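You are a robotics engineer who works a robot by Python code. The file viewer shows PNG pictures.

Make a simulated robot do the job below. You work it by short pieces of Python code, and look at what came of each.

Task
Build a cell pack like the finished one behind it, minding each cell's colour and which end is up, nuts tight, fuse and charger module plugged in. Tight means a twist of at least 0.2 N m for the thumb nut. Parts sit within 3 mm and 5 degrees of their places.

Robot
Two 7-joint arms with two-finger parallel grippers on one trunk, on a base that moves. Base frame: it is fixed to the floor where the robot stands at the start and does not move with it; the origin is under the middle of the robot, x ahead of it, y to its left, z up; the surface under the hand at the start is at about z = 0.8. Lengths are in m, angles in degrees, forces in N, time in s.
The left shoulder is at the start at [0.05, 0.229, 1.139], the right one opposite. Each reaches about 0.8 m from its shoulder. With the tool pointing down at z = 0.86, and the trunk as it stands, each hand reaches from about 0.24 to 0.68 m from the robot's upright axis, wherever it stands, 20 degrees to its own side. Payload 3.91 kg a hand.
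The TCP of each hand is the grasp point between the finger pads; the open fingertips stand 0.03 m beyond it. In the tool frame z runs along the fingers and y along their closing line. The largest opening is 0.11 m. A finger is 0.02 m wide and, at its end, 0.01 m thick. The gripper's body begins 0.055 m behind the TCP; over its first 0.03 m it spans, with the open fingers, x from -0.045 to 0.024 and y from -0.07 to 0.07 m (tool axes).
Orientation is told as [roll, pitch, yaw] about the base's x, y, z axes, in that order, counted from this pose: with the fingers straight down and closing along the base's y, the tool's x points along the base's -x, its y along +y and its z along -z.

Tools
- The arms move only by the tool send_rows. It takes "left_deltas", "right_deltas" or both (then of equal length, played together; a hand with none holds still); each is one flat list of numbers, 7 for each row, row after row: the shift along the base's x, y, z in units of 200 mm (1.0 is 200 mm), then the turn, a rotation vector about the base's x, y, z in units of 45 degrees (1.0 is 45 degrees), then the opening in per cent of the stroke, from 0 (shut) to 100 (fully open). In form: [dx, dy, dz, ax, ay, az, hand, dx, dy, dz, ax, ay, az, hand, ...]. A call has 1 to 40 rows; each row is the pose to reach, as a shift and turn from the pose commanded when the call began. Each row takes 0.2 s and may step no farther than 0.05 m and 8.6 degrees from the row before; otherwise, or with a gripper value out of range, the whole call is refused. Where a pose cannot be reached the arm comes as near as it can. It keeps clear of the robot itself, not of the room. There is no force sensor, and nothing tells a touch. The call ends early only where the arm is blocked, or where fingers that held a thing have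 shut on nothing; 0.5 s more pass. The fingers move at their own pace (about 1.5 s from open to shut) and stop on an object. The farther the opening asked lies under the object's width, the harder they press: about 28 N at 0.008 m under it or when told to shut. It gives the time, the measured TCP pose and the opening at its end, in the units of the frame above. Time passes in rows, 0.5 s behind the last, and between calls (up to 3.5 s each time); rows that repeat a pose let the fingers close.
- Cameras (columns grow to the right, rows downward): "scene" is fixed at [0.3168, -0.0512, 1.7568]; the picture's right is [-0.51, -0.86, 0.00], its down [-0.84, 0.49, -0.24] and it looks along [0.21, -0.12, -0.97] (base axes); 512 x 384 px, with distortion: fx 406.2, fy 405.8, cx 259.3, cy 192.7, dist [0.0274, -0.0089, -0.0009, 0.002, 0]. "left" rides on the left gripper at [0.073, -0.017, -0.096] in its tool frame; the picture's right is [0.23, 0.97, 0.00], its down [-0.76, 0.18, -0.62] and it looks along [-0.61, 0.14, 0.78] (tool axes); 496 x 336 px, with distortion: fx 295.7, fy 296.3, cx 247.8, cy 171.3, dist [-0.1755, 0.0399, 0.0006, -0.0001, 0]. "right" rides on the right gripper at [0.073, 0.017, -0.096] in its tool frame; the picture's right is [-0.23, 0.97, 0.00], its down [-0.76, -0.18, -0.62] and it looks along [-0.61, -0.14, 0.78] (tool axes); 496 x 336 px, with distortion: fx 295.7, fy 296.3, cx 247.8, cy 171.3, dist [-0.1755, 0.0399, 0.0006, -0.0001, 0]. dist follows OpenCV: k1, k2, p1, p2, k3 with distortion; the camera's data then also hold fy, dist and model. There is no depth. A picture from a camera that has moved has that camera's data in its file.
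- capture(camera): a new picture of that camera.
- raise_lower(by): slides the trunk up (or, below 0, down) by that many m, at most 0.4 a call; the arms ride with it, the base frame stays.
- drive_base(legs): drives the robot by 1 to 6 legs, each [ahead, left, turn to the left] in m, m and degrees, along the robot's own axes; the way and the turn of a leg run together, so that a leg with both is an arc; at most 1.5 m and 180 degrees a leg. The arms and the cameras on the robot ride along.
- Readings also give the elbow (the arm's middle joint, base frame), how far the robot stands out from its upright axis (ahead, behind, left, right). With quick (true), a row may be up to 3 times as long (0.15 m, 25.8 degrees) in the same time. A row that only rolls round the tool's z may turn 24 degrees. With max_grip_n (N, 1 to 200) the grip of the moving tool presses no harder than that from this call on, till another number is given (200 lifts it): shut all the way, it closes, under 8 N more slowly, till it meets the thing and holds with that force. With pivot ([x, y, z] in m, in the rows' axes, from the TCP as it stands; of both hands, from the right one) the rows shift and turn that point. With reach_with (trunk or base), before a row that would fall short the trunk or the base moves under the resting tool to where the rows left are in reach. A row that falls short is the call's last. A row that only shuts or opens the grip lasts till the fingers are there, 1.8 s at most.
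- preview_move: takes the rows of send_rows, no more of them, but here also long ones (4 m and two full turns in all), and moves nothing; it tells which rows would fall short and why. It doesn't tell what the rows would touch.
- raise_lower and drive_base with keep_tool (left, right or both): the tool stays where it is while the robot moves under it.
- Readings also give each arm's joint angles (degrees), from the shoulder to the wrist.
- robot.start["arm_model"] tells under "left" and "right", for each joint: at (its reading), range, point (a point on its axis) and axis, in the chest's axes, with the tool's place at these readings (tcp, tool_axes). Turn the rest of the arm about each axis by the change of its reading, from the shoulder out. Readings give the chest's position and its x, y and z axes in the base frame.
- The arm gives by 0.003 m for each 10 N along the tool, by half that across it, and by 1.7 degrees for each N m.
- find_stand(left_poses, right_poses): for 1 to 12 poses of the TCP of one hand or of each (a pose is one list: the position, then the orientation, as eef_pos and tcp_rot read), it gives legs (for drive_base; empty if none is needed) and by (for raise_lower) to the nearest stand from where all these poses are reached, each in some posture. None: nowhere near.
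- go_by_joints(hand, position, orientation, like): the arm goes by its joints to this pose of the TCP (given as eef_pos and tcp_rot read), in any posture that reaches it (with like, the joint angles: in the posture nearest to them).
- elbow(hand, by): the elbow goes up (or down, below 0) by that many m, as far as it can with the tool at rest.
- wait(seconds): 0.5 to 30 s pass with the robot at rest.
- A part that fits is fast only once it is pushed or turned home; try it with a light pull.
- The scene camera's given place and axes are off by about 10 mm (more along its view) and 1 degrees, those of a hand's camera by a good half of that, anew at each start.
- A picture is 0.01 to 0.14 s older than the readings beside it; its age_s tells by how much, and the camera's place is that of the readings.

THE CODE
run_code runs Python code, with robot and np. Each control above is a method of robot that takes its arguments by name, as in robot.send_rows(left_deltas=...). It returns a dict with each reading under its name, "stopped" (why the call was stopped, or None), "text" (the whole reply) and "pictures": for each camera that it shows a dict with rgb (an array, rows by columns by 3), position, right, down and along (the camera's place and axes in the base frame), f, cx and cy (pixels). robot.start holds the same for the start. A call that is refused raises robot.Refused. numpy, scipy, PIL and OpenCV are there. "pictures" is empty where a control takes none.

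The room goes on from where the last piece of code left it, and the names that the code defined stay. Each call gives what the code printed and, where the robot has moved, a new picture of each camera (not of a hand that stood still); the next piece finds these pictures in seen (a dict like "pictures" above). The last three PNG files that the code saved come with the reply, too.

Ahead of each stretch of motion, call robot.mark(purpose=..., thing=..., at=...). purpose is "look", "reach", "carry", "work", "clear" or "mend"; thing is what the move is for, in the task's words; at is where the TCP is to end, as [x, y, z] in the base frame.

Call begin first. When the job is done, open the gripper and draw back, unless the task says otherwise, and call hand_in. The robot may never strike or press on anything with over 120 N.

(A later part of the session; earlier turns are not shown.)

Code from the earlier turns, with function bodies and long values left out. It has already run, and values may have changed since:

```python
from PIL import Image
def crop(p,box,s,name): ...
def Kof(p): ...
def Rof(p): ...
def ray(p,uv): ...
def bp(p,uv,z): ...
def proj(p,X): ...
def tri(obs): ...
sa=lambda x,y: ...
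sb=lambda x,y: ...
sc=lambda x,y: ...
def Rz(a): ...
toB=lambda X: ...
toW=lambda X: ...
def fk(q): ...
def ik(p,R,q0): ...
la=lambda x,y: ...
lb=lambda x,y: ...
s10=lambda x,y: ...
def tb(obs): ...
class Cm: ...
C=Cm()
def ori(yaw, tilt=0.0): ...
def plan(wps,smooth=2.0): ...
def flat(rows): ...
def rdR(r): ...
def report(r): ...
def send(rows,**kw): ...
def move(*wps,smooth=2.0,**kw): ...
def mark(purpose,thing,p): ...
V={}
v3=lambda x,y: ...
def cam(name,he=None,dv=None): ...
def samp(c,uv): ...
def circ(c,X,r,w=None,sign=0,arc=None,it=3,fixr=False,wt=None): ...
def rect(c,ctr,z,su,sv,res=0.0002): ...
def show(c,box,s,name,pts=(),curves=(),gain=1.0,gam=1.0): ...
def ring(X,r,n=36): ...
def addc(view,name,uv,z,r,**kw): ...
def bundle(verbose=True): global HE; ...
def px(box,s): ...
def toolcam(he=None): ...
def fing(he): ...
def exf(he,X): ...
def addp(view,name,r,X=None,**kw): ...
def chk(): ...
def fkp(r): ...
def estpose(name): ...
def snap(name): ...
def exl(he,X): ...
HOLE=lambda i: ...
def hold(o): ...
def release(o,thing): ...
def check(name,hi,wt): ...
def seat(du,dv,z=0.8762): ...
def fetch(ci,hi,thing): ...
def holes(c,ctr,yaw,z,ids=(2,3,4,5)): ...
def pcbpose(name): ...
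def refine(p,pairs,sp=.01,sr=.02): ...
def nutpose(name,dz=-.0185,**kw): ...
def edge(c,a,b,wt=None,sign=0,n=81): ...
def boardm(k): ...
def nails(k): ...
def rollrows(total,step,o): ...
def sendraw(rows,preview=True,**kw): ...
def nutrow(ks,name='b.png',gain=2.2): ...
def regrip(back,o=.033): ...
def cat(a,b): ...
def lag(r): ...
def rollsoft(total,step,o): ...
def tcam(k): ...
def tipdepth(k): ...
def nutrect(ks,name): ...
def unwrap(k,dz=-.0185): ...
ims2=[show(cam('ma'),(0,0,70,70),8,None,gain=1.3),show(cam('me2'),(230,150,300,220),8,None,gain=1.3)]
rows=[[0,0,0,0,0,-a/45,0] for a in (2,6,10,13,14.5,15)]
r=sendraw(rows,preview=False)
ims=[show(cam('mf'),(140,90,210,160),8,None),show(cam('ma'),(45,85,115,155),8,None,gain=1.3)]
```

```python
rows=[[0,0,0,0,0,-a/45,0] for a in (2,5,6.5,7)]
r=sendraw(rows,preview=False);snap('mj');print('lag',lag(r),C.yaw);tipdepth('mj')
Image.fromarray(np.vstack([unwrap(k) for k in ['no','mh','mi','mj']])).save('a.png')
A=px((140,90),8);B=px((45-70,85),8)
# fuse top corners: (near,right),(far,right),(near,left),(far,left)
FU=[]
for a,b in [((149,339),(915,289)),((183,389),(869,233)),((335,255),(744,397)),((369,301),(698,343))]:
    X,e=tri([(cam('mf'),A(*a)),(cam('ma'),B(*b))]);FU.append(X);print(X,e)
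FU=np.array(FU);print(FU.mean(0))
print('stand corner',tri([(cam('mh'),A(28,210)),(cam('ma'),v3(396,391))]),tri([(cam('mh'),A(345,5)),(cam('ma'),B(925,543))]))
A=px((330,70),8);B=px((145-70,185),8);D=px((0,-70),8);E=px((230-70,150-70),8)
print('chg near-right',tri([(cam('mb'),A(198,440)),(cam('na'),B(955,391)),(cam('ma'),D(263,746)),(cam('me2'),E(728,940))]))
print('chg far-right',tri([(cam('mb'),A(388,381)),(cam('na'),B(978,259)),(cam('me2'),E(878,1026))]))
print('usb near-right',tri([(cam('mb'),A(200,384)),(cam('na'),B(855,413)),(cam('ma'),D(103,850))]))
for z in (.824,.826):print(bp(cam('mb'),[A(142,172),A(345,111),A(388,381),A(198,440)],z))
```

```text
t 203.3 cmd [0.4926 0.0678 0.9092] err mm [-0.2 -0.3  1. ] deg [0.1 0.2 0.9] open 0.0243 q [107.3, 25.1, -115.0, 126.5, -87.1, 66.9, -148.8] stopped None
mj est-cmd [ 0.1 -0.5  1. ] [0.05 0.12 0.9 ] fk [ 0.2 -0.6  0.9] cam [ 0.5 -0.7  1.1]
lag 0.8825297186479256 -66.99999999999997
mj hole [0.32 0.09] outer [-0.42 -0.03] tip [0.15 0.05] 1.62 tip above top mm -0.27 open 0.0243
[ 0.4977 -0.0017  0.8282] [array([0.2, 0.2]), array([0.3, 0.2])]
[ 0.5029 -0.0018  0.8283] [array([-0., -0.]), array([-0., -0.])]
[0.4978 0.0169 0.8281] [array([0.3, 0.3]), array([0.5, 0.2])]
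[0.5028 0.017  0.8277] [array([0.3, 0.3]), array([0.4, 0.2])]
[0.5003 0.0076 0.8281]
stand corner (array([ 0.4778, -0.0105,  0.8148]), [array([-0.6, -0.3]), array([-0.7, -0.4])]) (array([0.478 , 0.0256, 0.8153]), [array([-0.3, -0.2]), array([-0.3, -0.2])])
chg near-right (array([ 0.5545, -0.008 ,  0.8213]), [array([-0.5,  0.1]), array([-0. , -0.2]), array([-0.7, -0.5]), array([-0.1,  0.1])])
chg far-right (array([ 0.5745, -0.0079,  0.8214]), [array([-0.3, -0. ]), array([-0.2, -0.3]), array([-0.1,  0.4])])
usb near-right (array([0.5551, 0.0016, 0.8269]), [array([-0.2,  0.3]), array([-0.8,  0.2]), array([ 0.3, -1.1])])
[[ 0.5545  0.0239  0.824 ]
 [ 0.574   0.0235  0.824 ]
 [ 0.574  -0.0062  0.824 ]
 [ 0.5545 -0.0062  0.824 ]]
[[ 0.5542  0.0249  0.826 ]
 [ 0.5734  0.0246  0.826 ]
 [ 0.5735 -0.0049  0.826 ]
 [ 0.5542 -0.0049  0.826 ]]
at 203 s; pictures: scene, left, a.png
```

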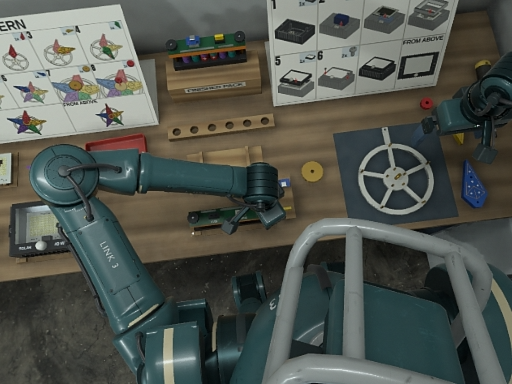

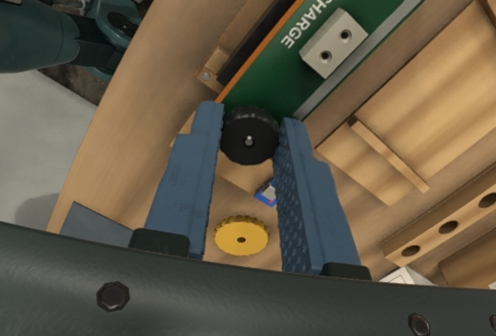

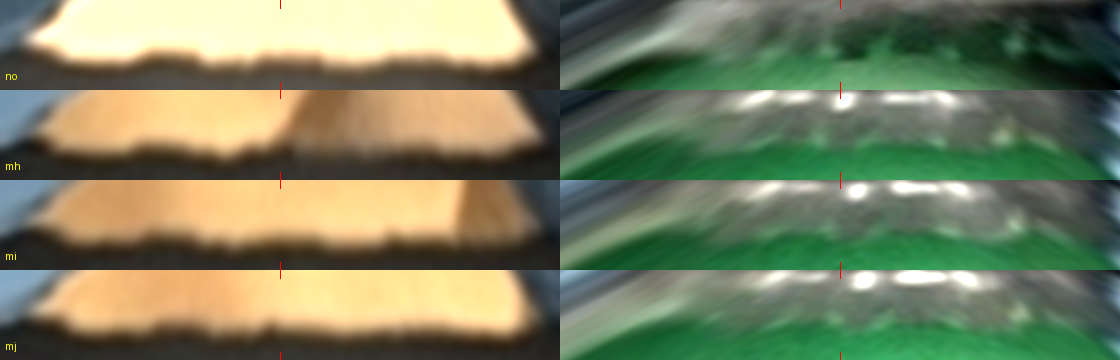

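```python
FUC=FU.mean(0);YF=89.6
g=[FUC[0]-.0004,FUC[1]+.0005]
rows=[hold(.036)];C.o=.036
rows+=plan([dict(p=[*C.p[:2],.932],R=ori(-45),v=.018),dict(p=[*g,.93],R=ori(35),o=.026),dict(p=[*g,.872],R=ori(YF),v=.02)])
pv=robot.preview_move(left_deltas=flat(rows))['text'];print(pv)
if 'every row' in pv:
    mark("reach","fuse",[*g,.846]);send(rows);C.yaw=YF
    c=snap('fa');show(c,(130,0,390,270),4,'a.png',gain=1.3,gam=.9,curves=[FU])
    print(V['fa']['p']);Image.fromarray(rect(c,V['fa']['p'],.828,.03,.05,.00005)).save('b.png')
    Image.fromarray(rect(c,[.5645,.007],.8214,.04,.05,.00005)).save('c.png')
```

```text
every row is in reach
t 208.4 cmd [0.4999 0.0081 0.872 ] err mm [ 0.1 -0.6 -0.2] deg [-0.  -0.1  0.1] open 0.0267 q [109.0, 8.1, -122.7, 116.3, -84.5, 55.5, 10.7] stopped None
fa est-cmd [-0.2 -0.5  0.3] [ 0.02 -0.07  0.08] fk [-0.4 -0.2 -0.4] cam [-0.4 -0.8  1.8]
[0.4997 0.0076 0.8723]
at 208 s; pictures: scene, left, a.png, b.png, c.png
```

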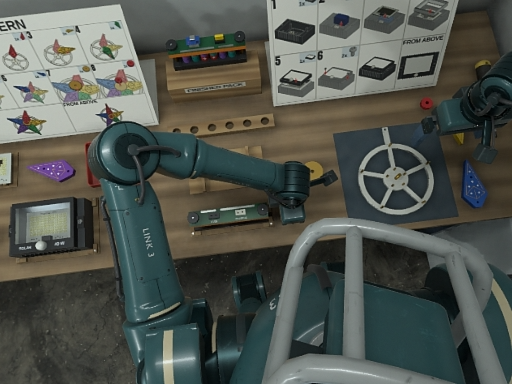

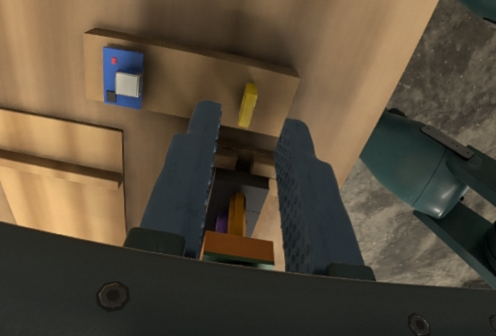

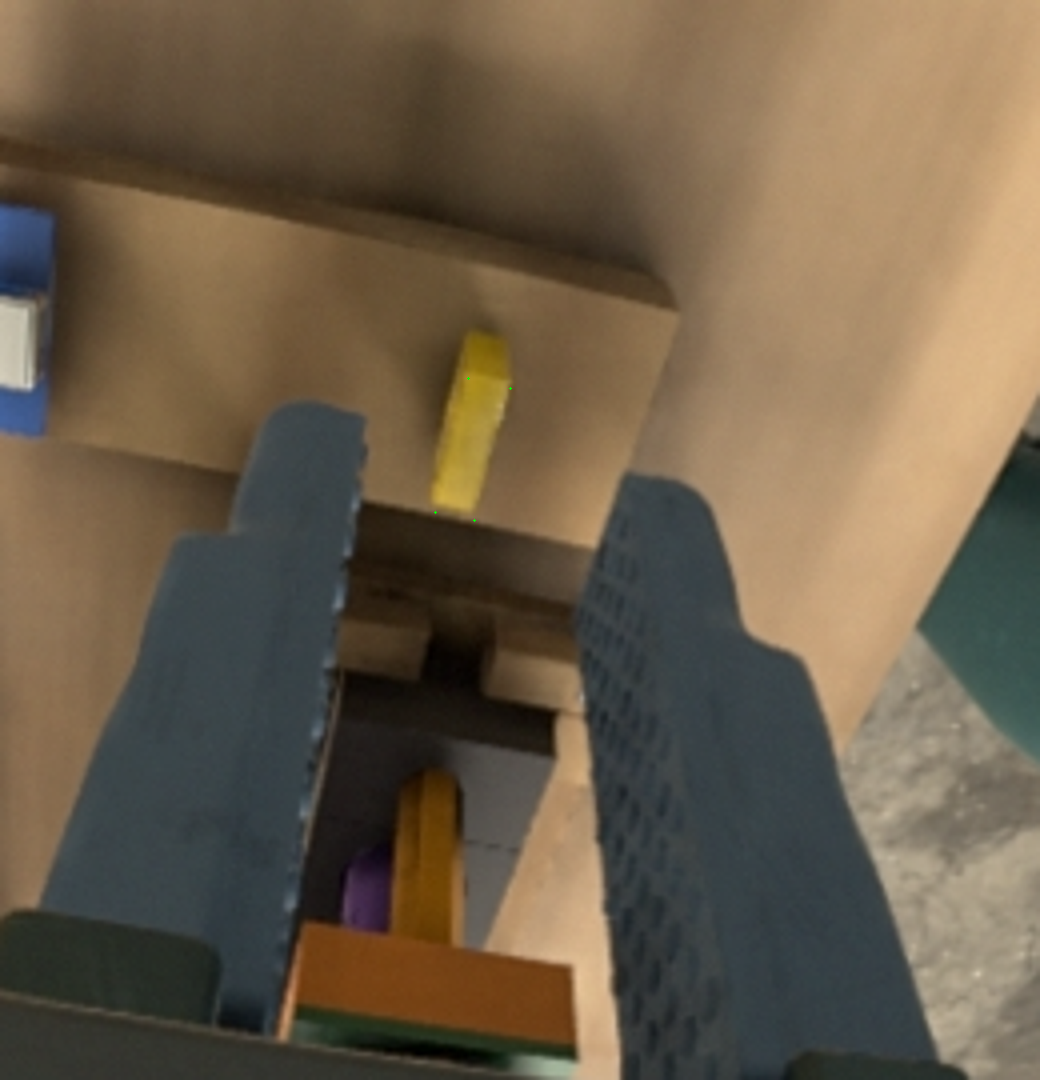

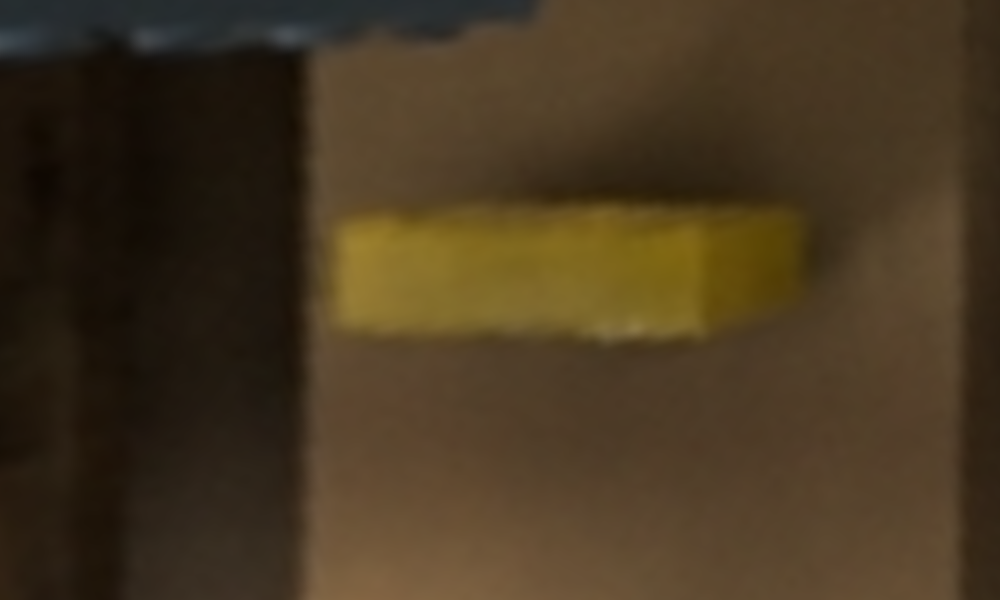

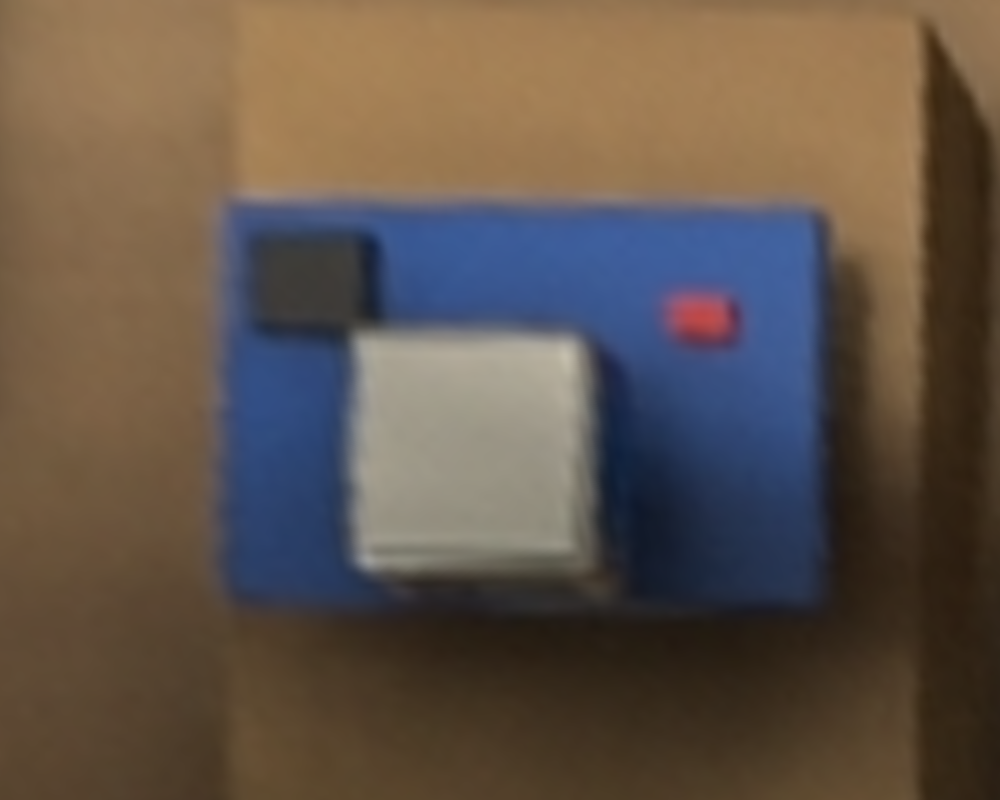

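```python
g=[C.p[0]+.0009,C.p[1]-.0007,.846]
rows=plan([dict(p=g,v=.012,o=.02)]);rows.append((rows[-1][0],rows[-1][1],0.0));r=send(rows)
c=snap('fg');show(c,(170,40,330,190),6,'a.png',gain=1.5,gam=.8)
def br(a,g=2): return np.clip((a/255.*g)**.8*255,0,255).astype(np.uint8)
Image.fromarray(np.vstack([np.hstack([br(rect(cam(k),(.4944,.177),.889,.024,.04,.00007)) for k in ks]) for ks in (('nf','ne'),('nl0','nc'),('no','mf'))])).save('b.png')
Image.fromarray(np.vstack([np.hstack([br(rect(cam(k),(.494,.117),.889,.024,.04,.00007),1) for k in ks]) for ks in (('mb','mf'),('mh','me2'),('nb','nk2'))])).save('c.png')
```

```text
t 210.4 cmd [0.5008 0.0074 0.846 ] err mm [0.3 0.8 0.5] deg [ 0.1 -0.   0. ] open 0.0042 q [105.8, 6.6, -125.2, 114.5, -88.1, 53.7, 11.9] stopped None
fg est-cmd [-0.3  0.4 -0. ] [ 0.13 -0.04  0.02] fk [-0.3  0.4 -0.9] cam [-1.   0.1  0.7]
at 210 s; pictures: scene, left, a.png, b.png, c.png
```

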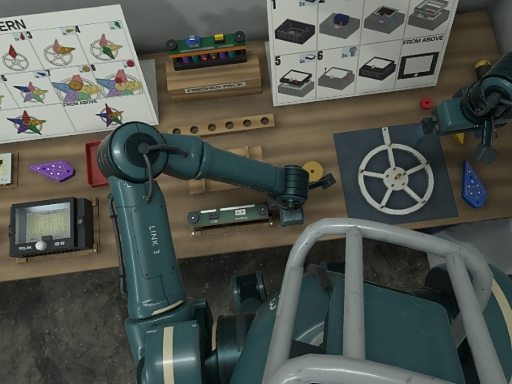

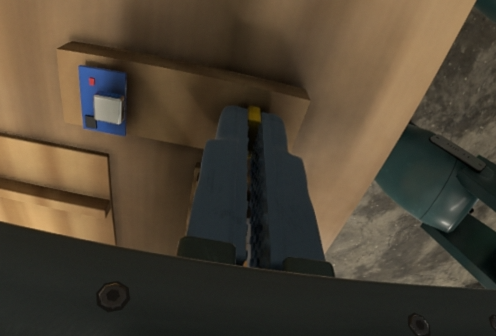

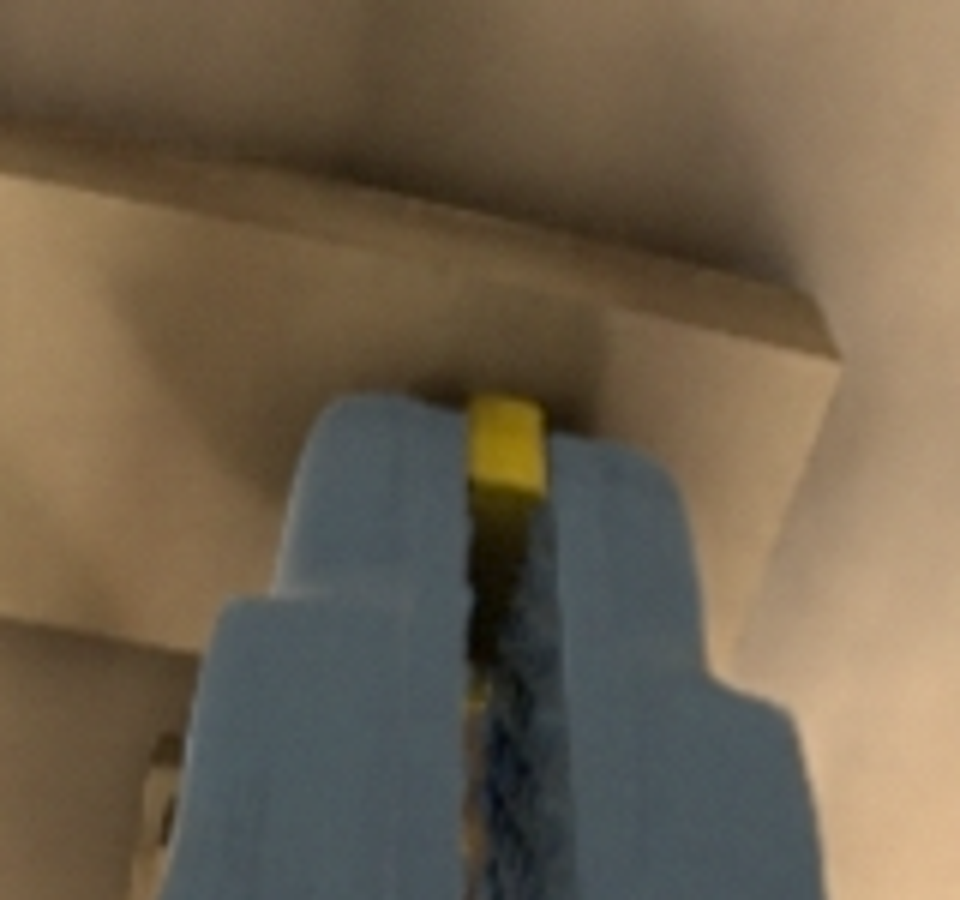

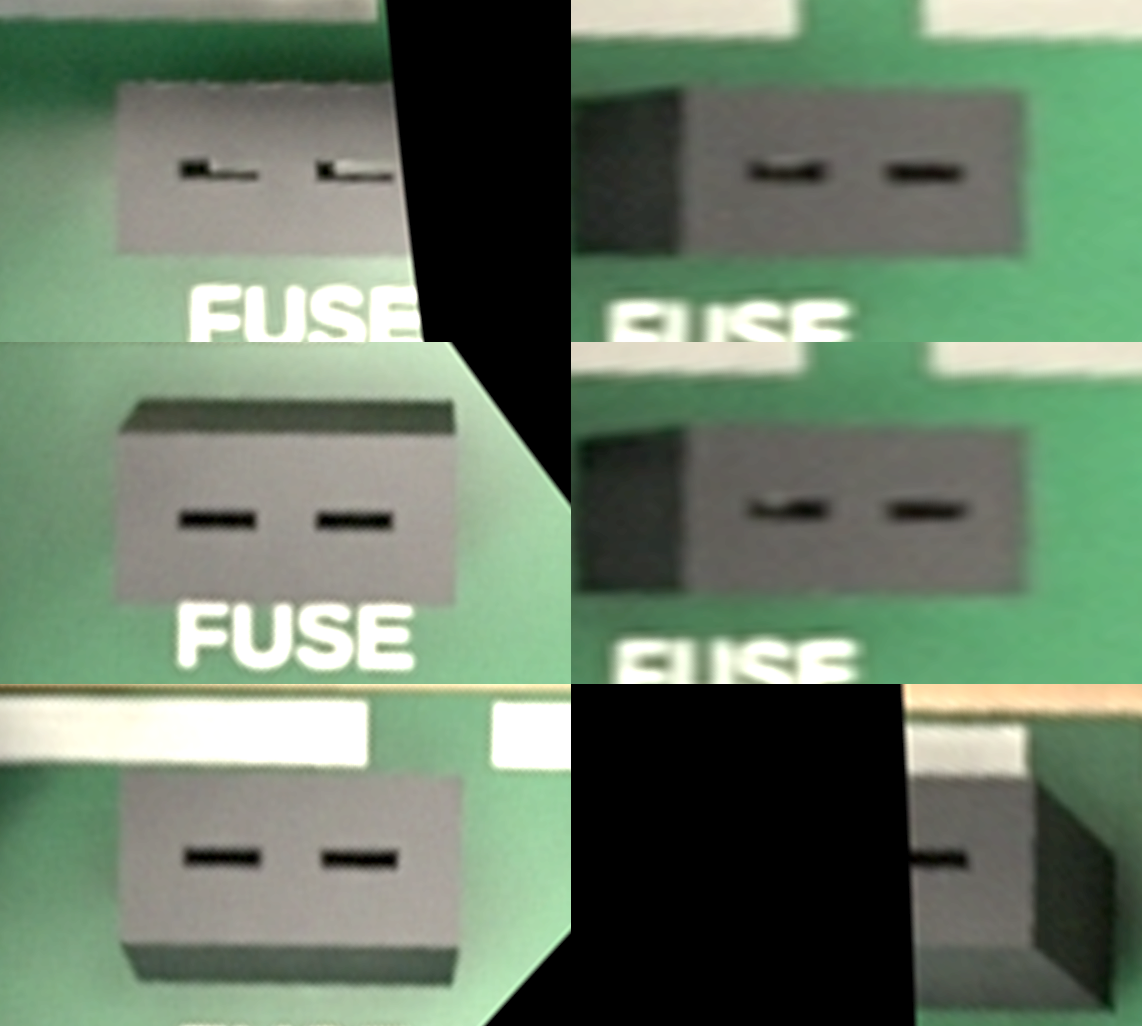

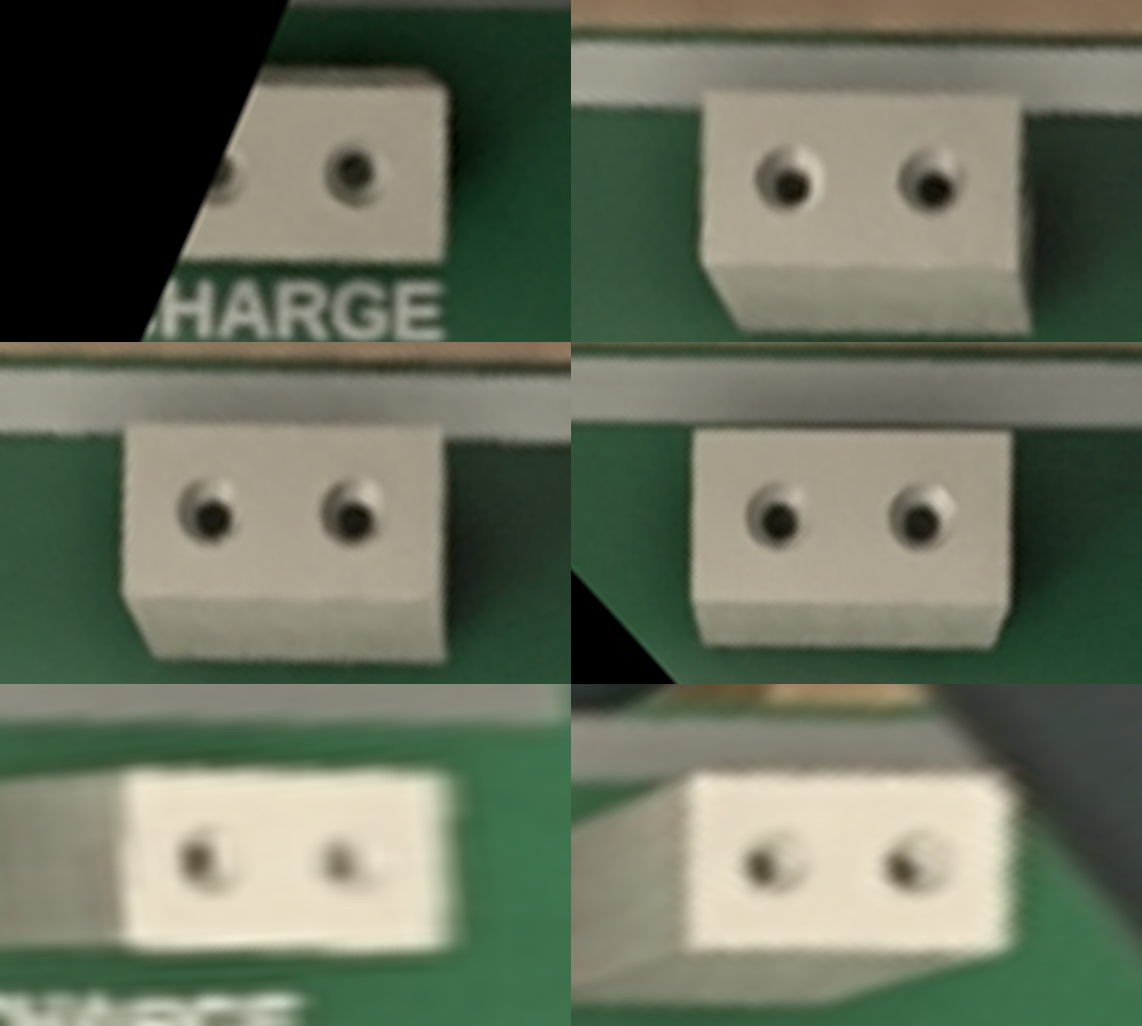

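```python
FS=np.array([.4942,.1769]);h=FS+[-.0006,.0006]
mark("carry","fuse",[*h,.92])
move(dict(p=[*C.p[:2],.862],v=.009),dict(p=[*C.p[:2],.945],v=.032),dict(p=[h[0],.05,.955],v=.035),dict(p=[*h,.953],v=.035),dict(p=[*h,.933],v=.008))
c=snap('fb');show(c,(190,40,320,170),8,'a.png',gain=1.8,gam=.8)
Image.fromarray(br(rect(c,V['fb']['p'],.889,.04,.06,.00005))).save('b.png');print(V['fb']['p'])
```

```text
t 213.5 cmd [0.4936 0.1775 0.933 ] err mm [ 0.1  0.5 -0.9] deg [ 0.1 -0.   0. ] open 0.0042 q [119.7, 47.9, -126.1, 135.5, -85.2, 67.3, -9.9] stopped None
fb est-cmd [0.5 0.4 0.1] [ 0.14 -0.05  0.03] fk [0.7 0.7 0.4] cam [ 0.5 -0.1  0.8]
[0.4941 0.1779 0.9331]
at 214 s; pictures: scene, left, a.png, b.png
```

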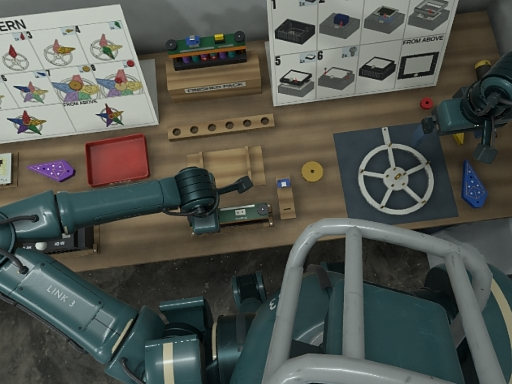

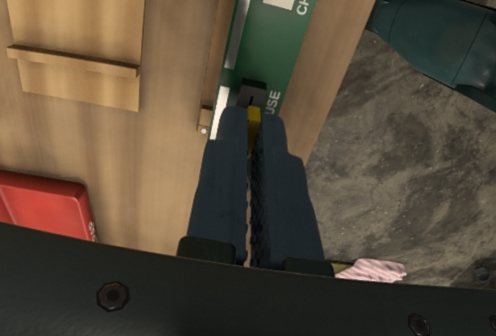

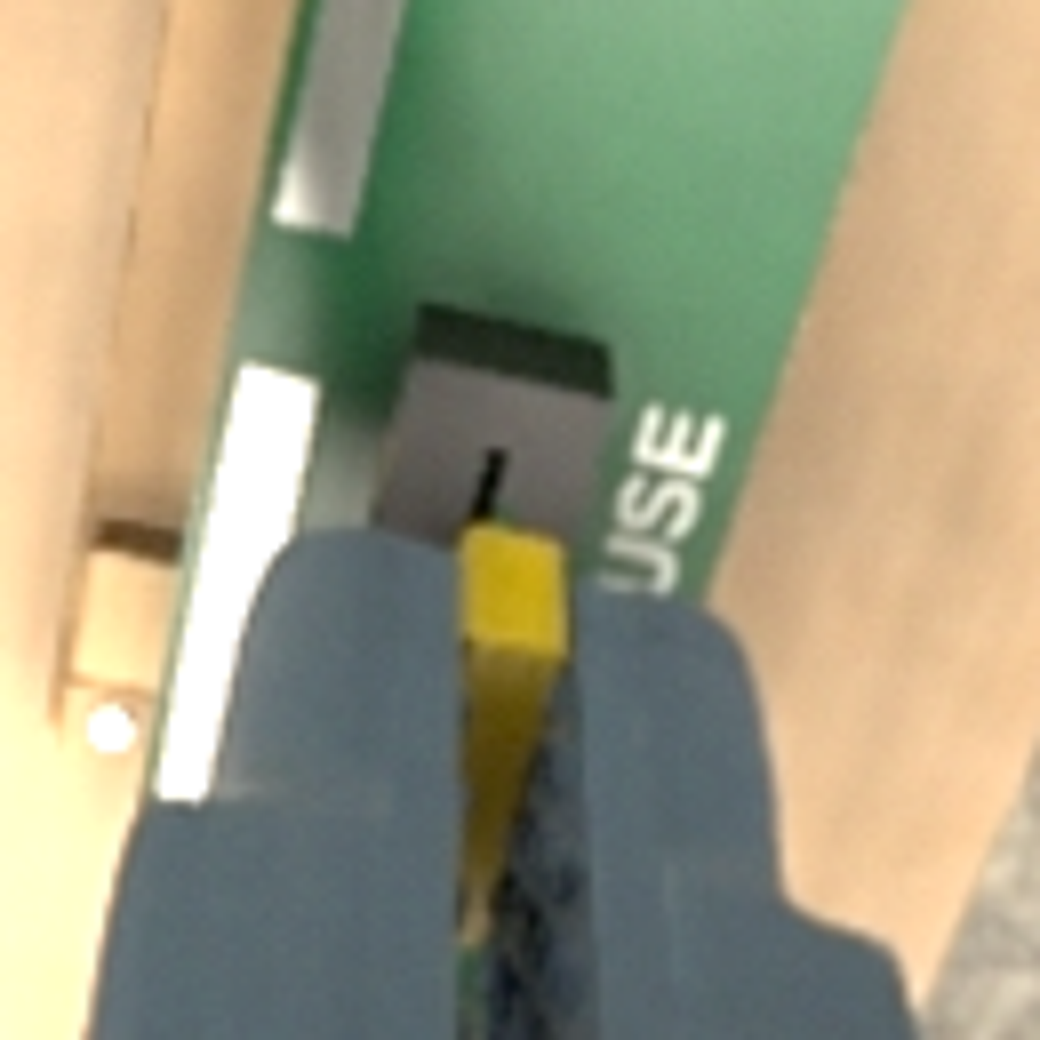

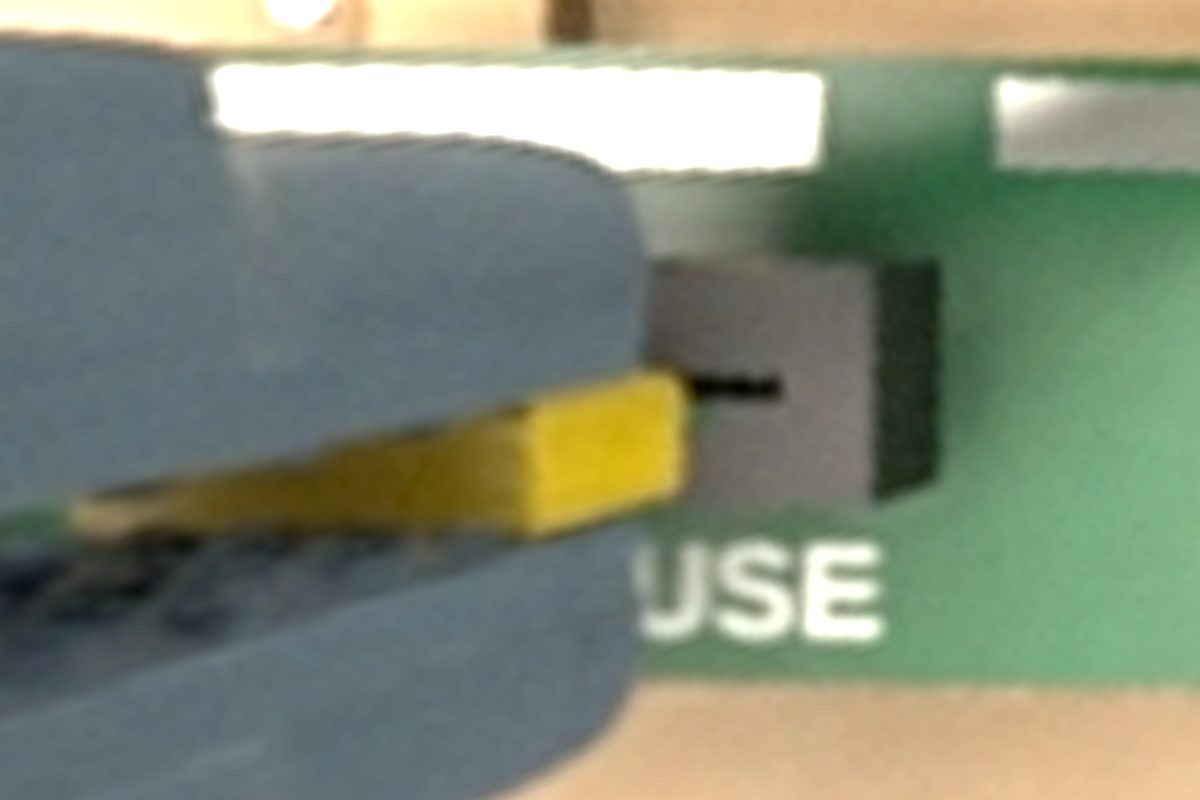

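```python
q=C.p[:2]+[.00045,-.00075]
move(dict(p=[*q,.9292],v=.002),smooth=1)
c=snap('fc');Image.fromarray(br(rect(c,V['fc']['p'],.889,.04,.06,.00005))).save('b.png');print(V['fc']['p'])
```

```text
t 214.5 cmd [0.4941 0.1768 0.9292] err mm [ 1.6 -0.2 -0.2] deg [ 0.1 -0.1 -0. ] open 0.0042 q [119.0, 47.4, -126.2, 135.2, -85.9, 66.9, -9.6] stopped None
fc est-cmd [ 1.4 -0.  -0. ] [ 0.14 -0.12 -0.01] fk [1.4 0.  0.5] cam [ 1.3  0.2 -0.6]
[0.4954 0.1767 0.9292]
at 215 s; pictures: scene, left, b.png
```

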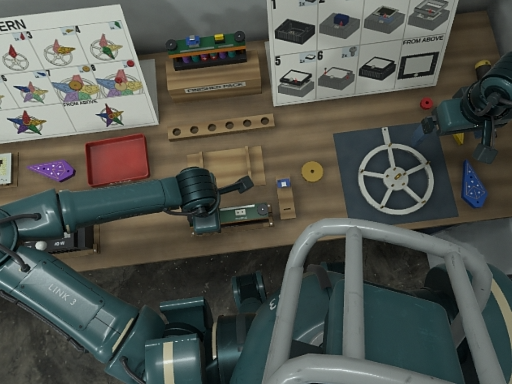

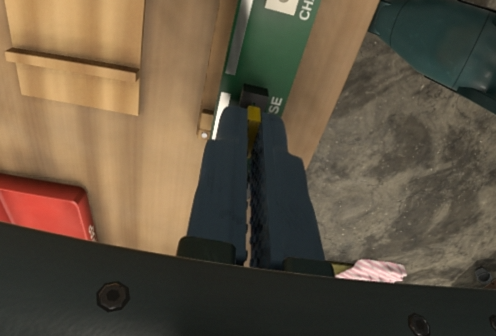

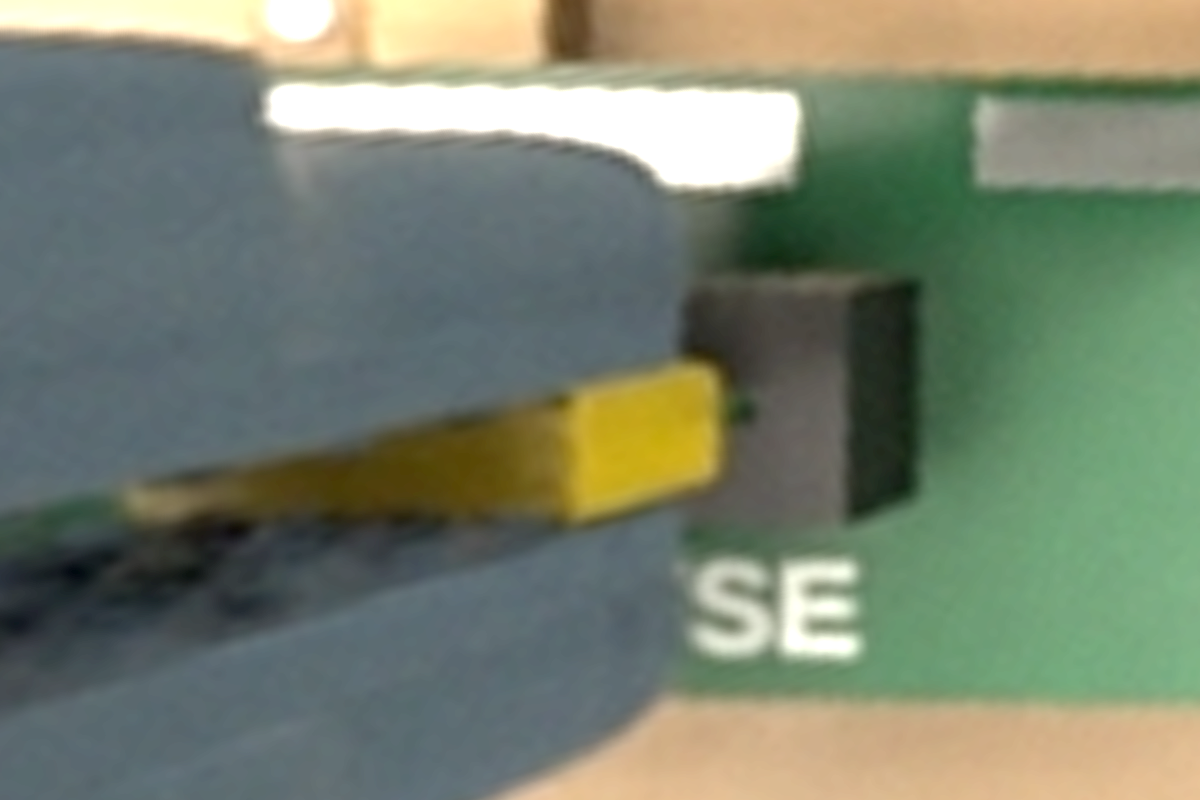

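```python
q=C.p[:2]+[-.0006,.00055]
mark("work","fuse",[*q,.92])
R_=C.R.copy();send([(np.r_[q,z],R_,0.) for z in (.9286,.9276,.926,.9245)])
c=snap('fd');Image.fromarray(br(rect(c,V['fd']['p'],.889,.04,.06,.00005))).save('b.png');print(V['fd']['p'])
```

```text
t 215.6 cmd [0.4935 0.1773 0.9245] err mm [ 0.2 -0.5  2. ] deg [ 0.1 -0.4 -0. ] open 0.0042 q [118.5, 47.4, -126.5, 135.4, -86.9, 66.5, -9.0] stopped None
fd est-cmd [ 0.6 -0.6  1.8] [ 0.11 -0.34  0.01] fk [ 1.3 -0.5  1.7] cam [ 0.  -0.7  1.7]
[0.4941 0.1767 0.9263]
at 216 s; pictures: scene, left, b.png
```

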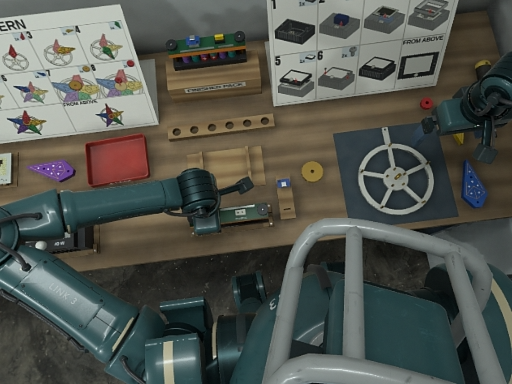

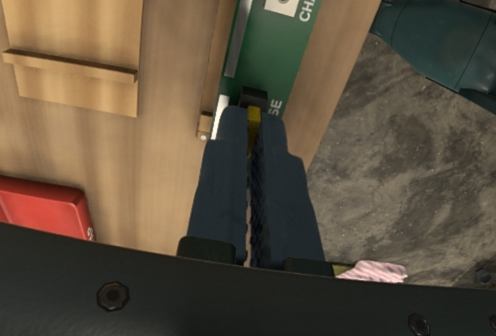

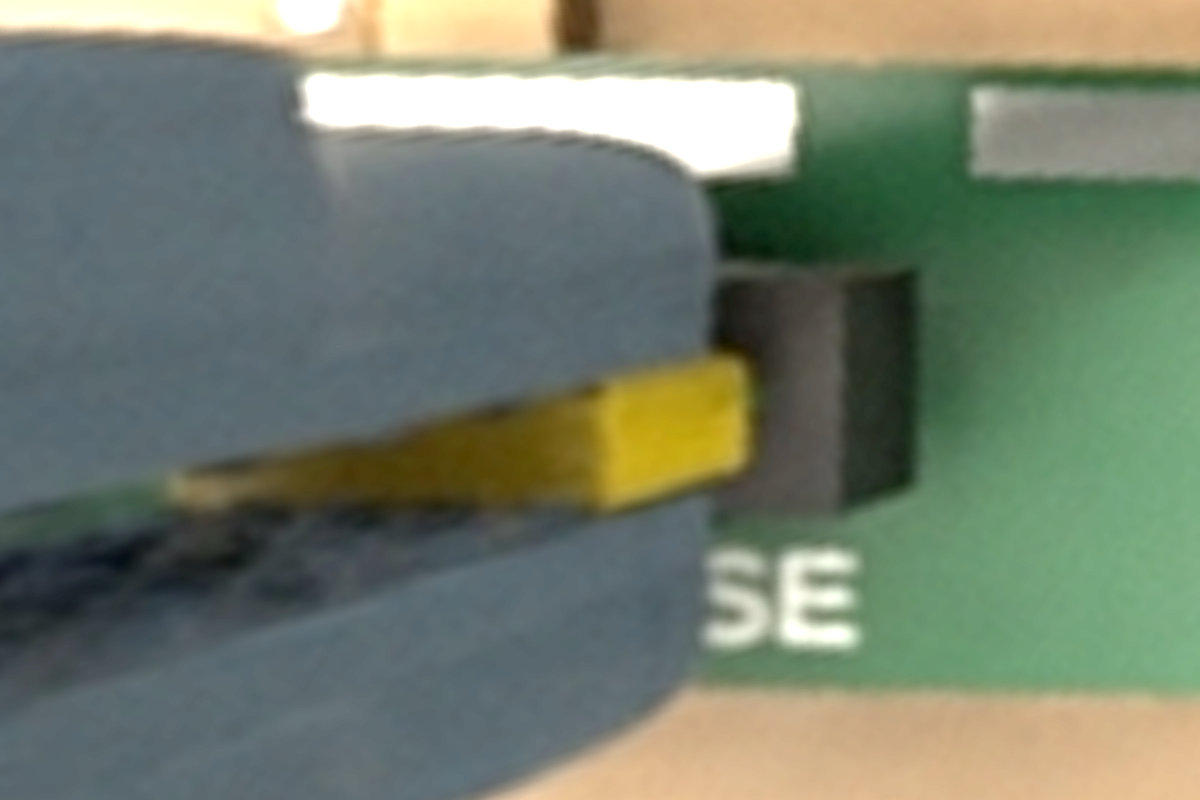

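```python
q=C.p[:2]+[0,.0007]
send([(np.r_[q,z],R_,0.) for z in (.9245,.9235,.9222,.921)])
c=snap('fe');Image.fromarray(br(rect(c,V['fe']['p'],.889,.04,.06,.00005))).save('b.png');print(V['fe']['p'])
```

```text
t 216.5 cmd [0.4935 0.178  0.921 ] err mm [ 0.9 -0.8  2.9] deg [ 0.1 -0.1 -0. ] open 0.0042 q [118.2, 47.5, -126.7, 135.3, -87.1, 66.4, -9.3] stopped None
fe est-cmd [ 1.1 -0.3  3.3] [ 0.06 -0.11 -0.02] fk [ 1.1 -0.3  3.1] cam [1.2 0.4 3.8]
[0.4945 0.1777 0.9243]
at 217 s; pictures: scene, b.png
```

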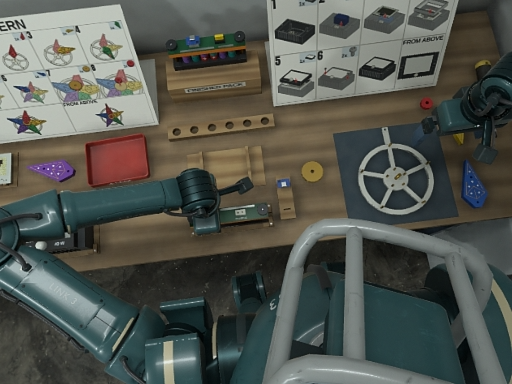

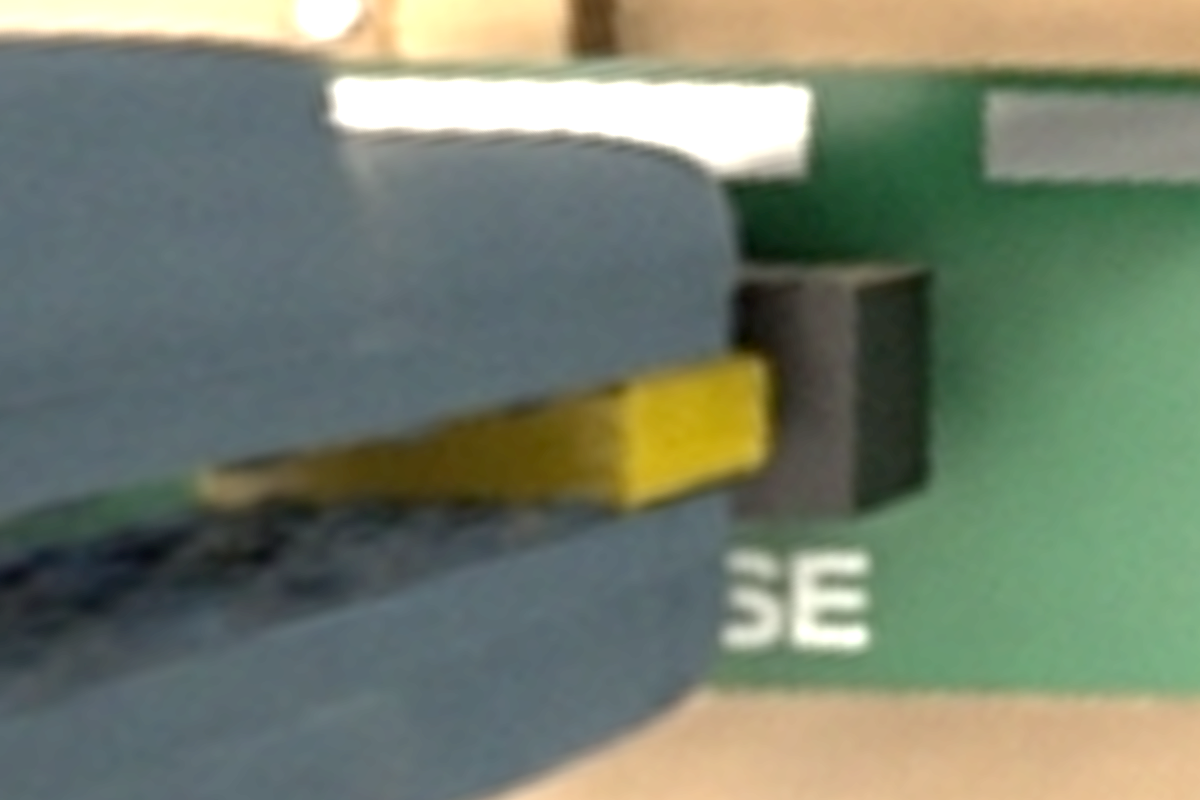

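```python
send([(np.r_[q,z],R_,0.) for z in (.9195,.9175,.9155,.914,.9135)])
c=snap('ff');Image.fromarray(br(rect(c,V['ff']['p'],.889,.04,.06,.00005))).save('b.png');print(V['ff']['p'])
Image.fromarray(np.hstack([show(cam(k),(225,75,285,170),6,None,gain=2,gam=.8) for k in ('fd','fe','ff')])).save('a.png')
```

```text
t 217.6 cmd [0.4935 0.178  0.9135] err mm [ 1.  -0.3  5.7] deg [ 0.2 -0.3 -0. ] open 0.0042 q [114.7, 48.6, -123.8, 135.2, -89.0, 68.5, -8.7] stopped None
ff est-cmd [ 0.9 -0.5  6. ] [ 0.22 -0.25 -0.02] fk [ 1.5 -0.4  6.4] cam [ 0.2 -1.   5.6]
[0.4944 0.1775 0.9195]
at 218 s; pictures: scene, left, b.png, a.png
```

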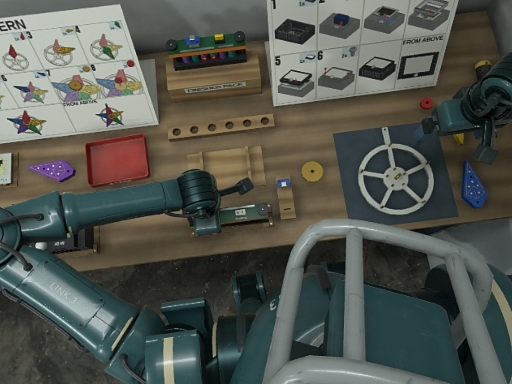

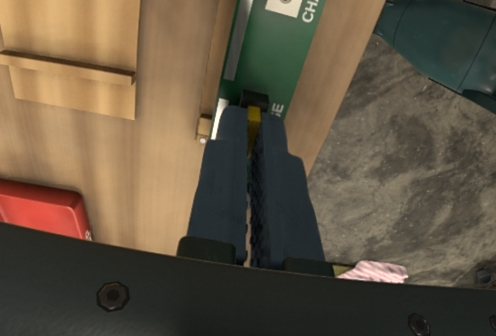

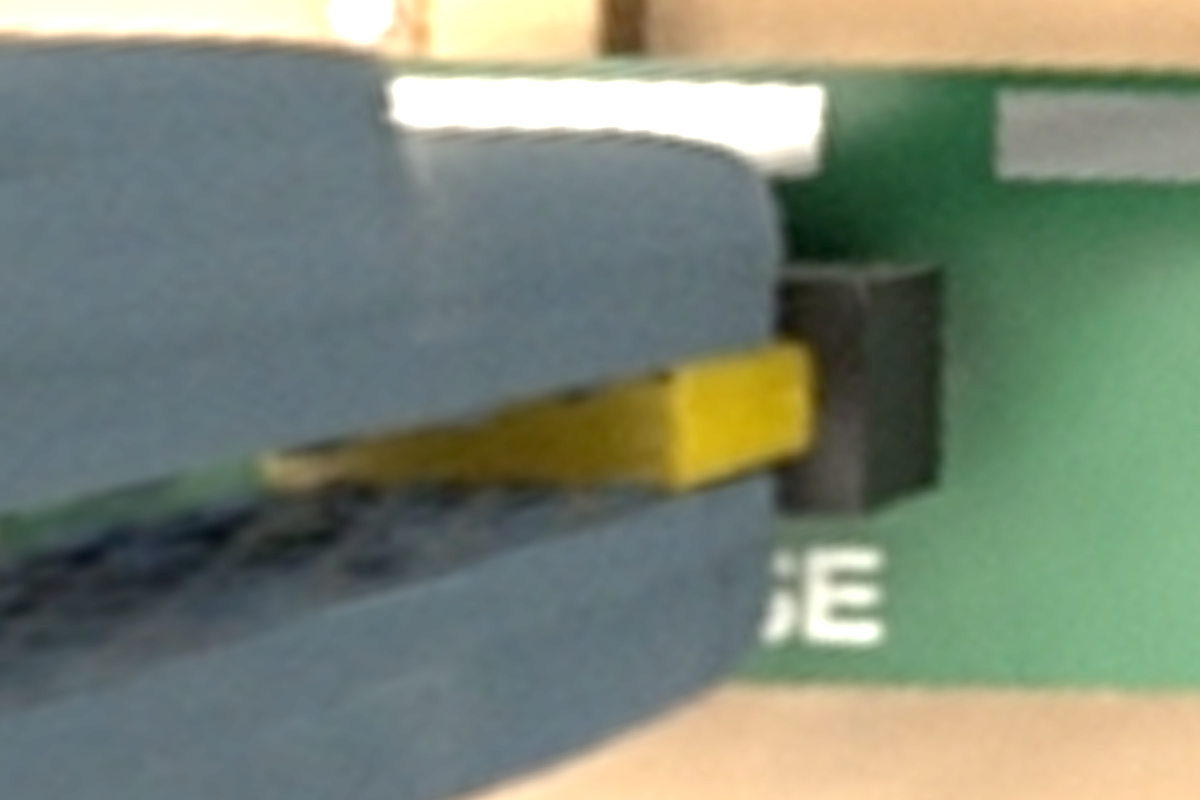

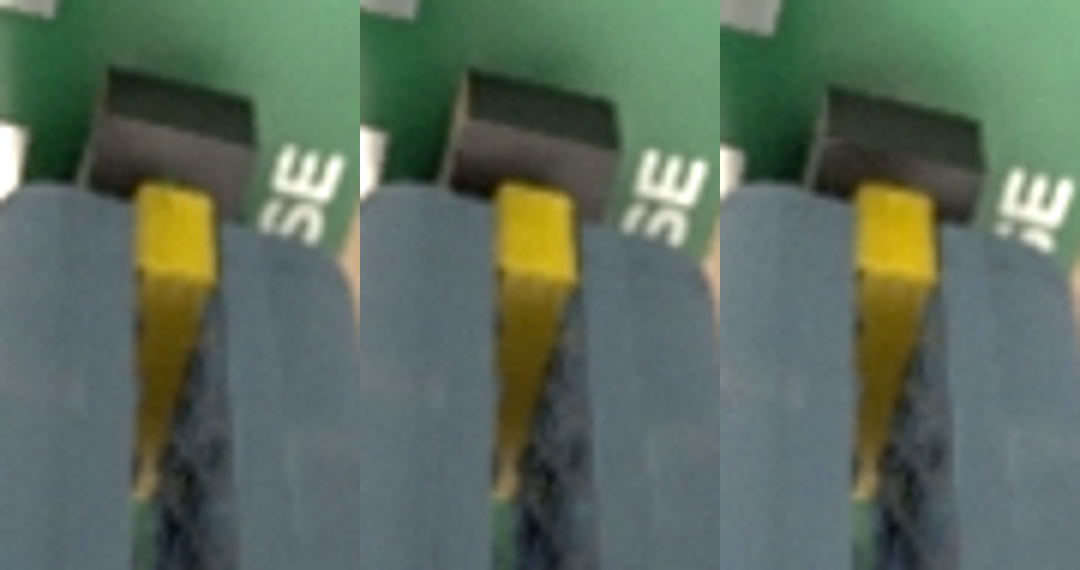

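```python
send([(np.r_[q,z],R_,0.) for z in (.912,.9117,.915,.9185,.9203,.9208)])
c=snap('fh');print(V['fh']['p'])
Image.fromarray(np.hstack([show(cam(k),(190,60,290,170),6,None,gain=2,gam=.8) for k in ('ff','fh')])).save('a.png')
Image.fromarray(np.hstack([br(rect(cam(k),[.5645,.007],.8214,.04,.05,.0001),1.4) for k in ('fg','mh')])).save('b.png')
Image.fromarray(np.hstack([show(cam('fg'),(65,55,145,145),7,None,gain=1.6,gam=.8),show(cam('mh'),(195,145,275,235),7,None,gain=1.6,gam=.8)])).save('c.png')
```

```text
t 218.9 cmd [0.4935 0.178  0.9208] err mm [ 0.4  0.2 -0.5] deg [0. 0. 0.] open 0.0042 q [114.7, 48.8, -123.6, 135.4, -88.7, 68.7, -8.7] stopped None
fh est-cmd [-0.3 -0.3 -0.1] [0.11 0.02 0.03] fk [-0.1 -0.3 -0. ] cam [-1.  -1.   0.1]
[0.4932 0.1777 0.9207]
at 219 s; pictures: scene, a.png, b.png, c.png
```

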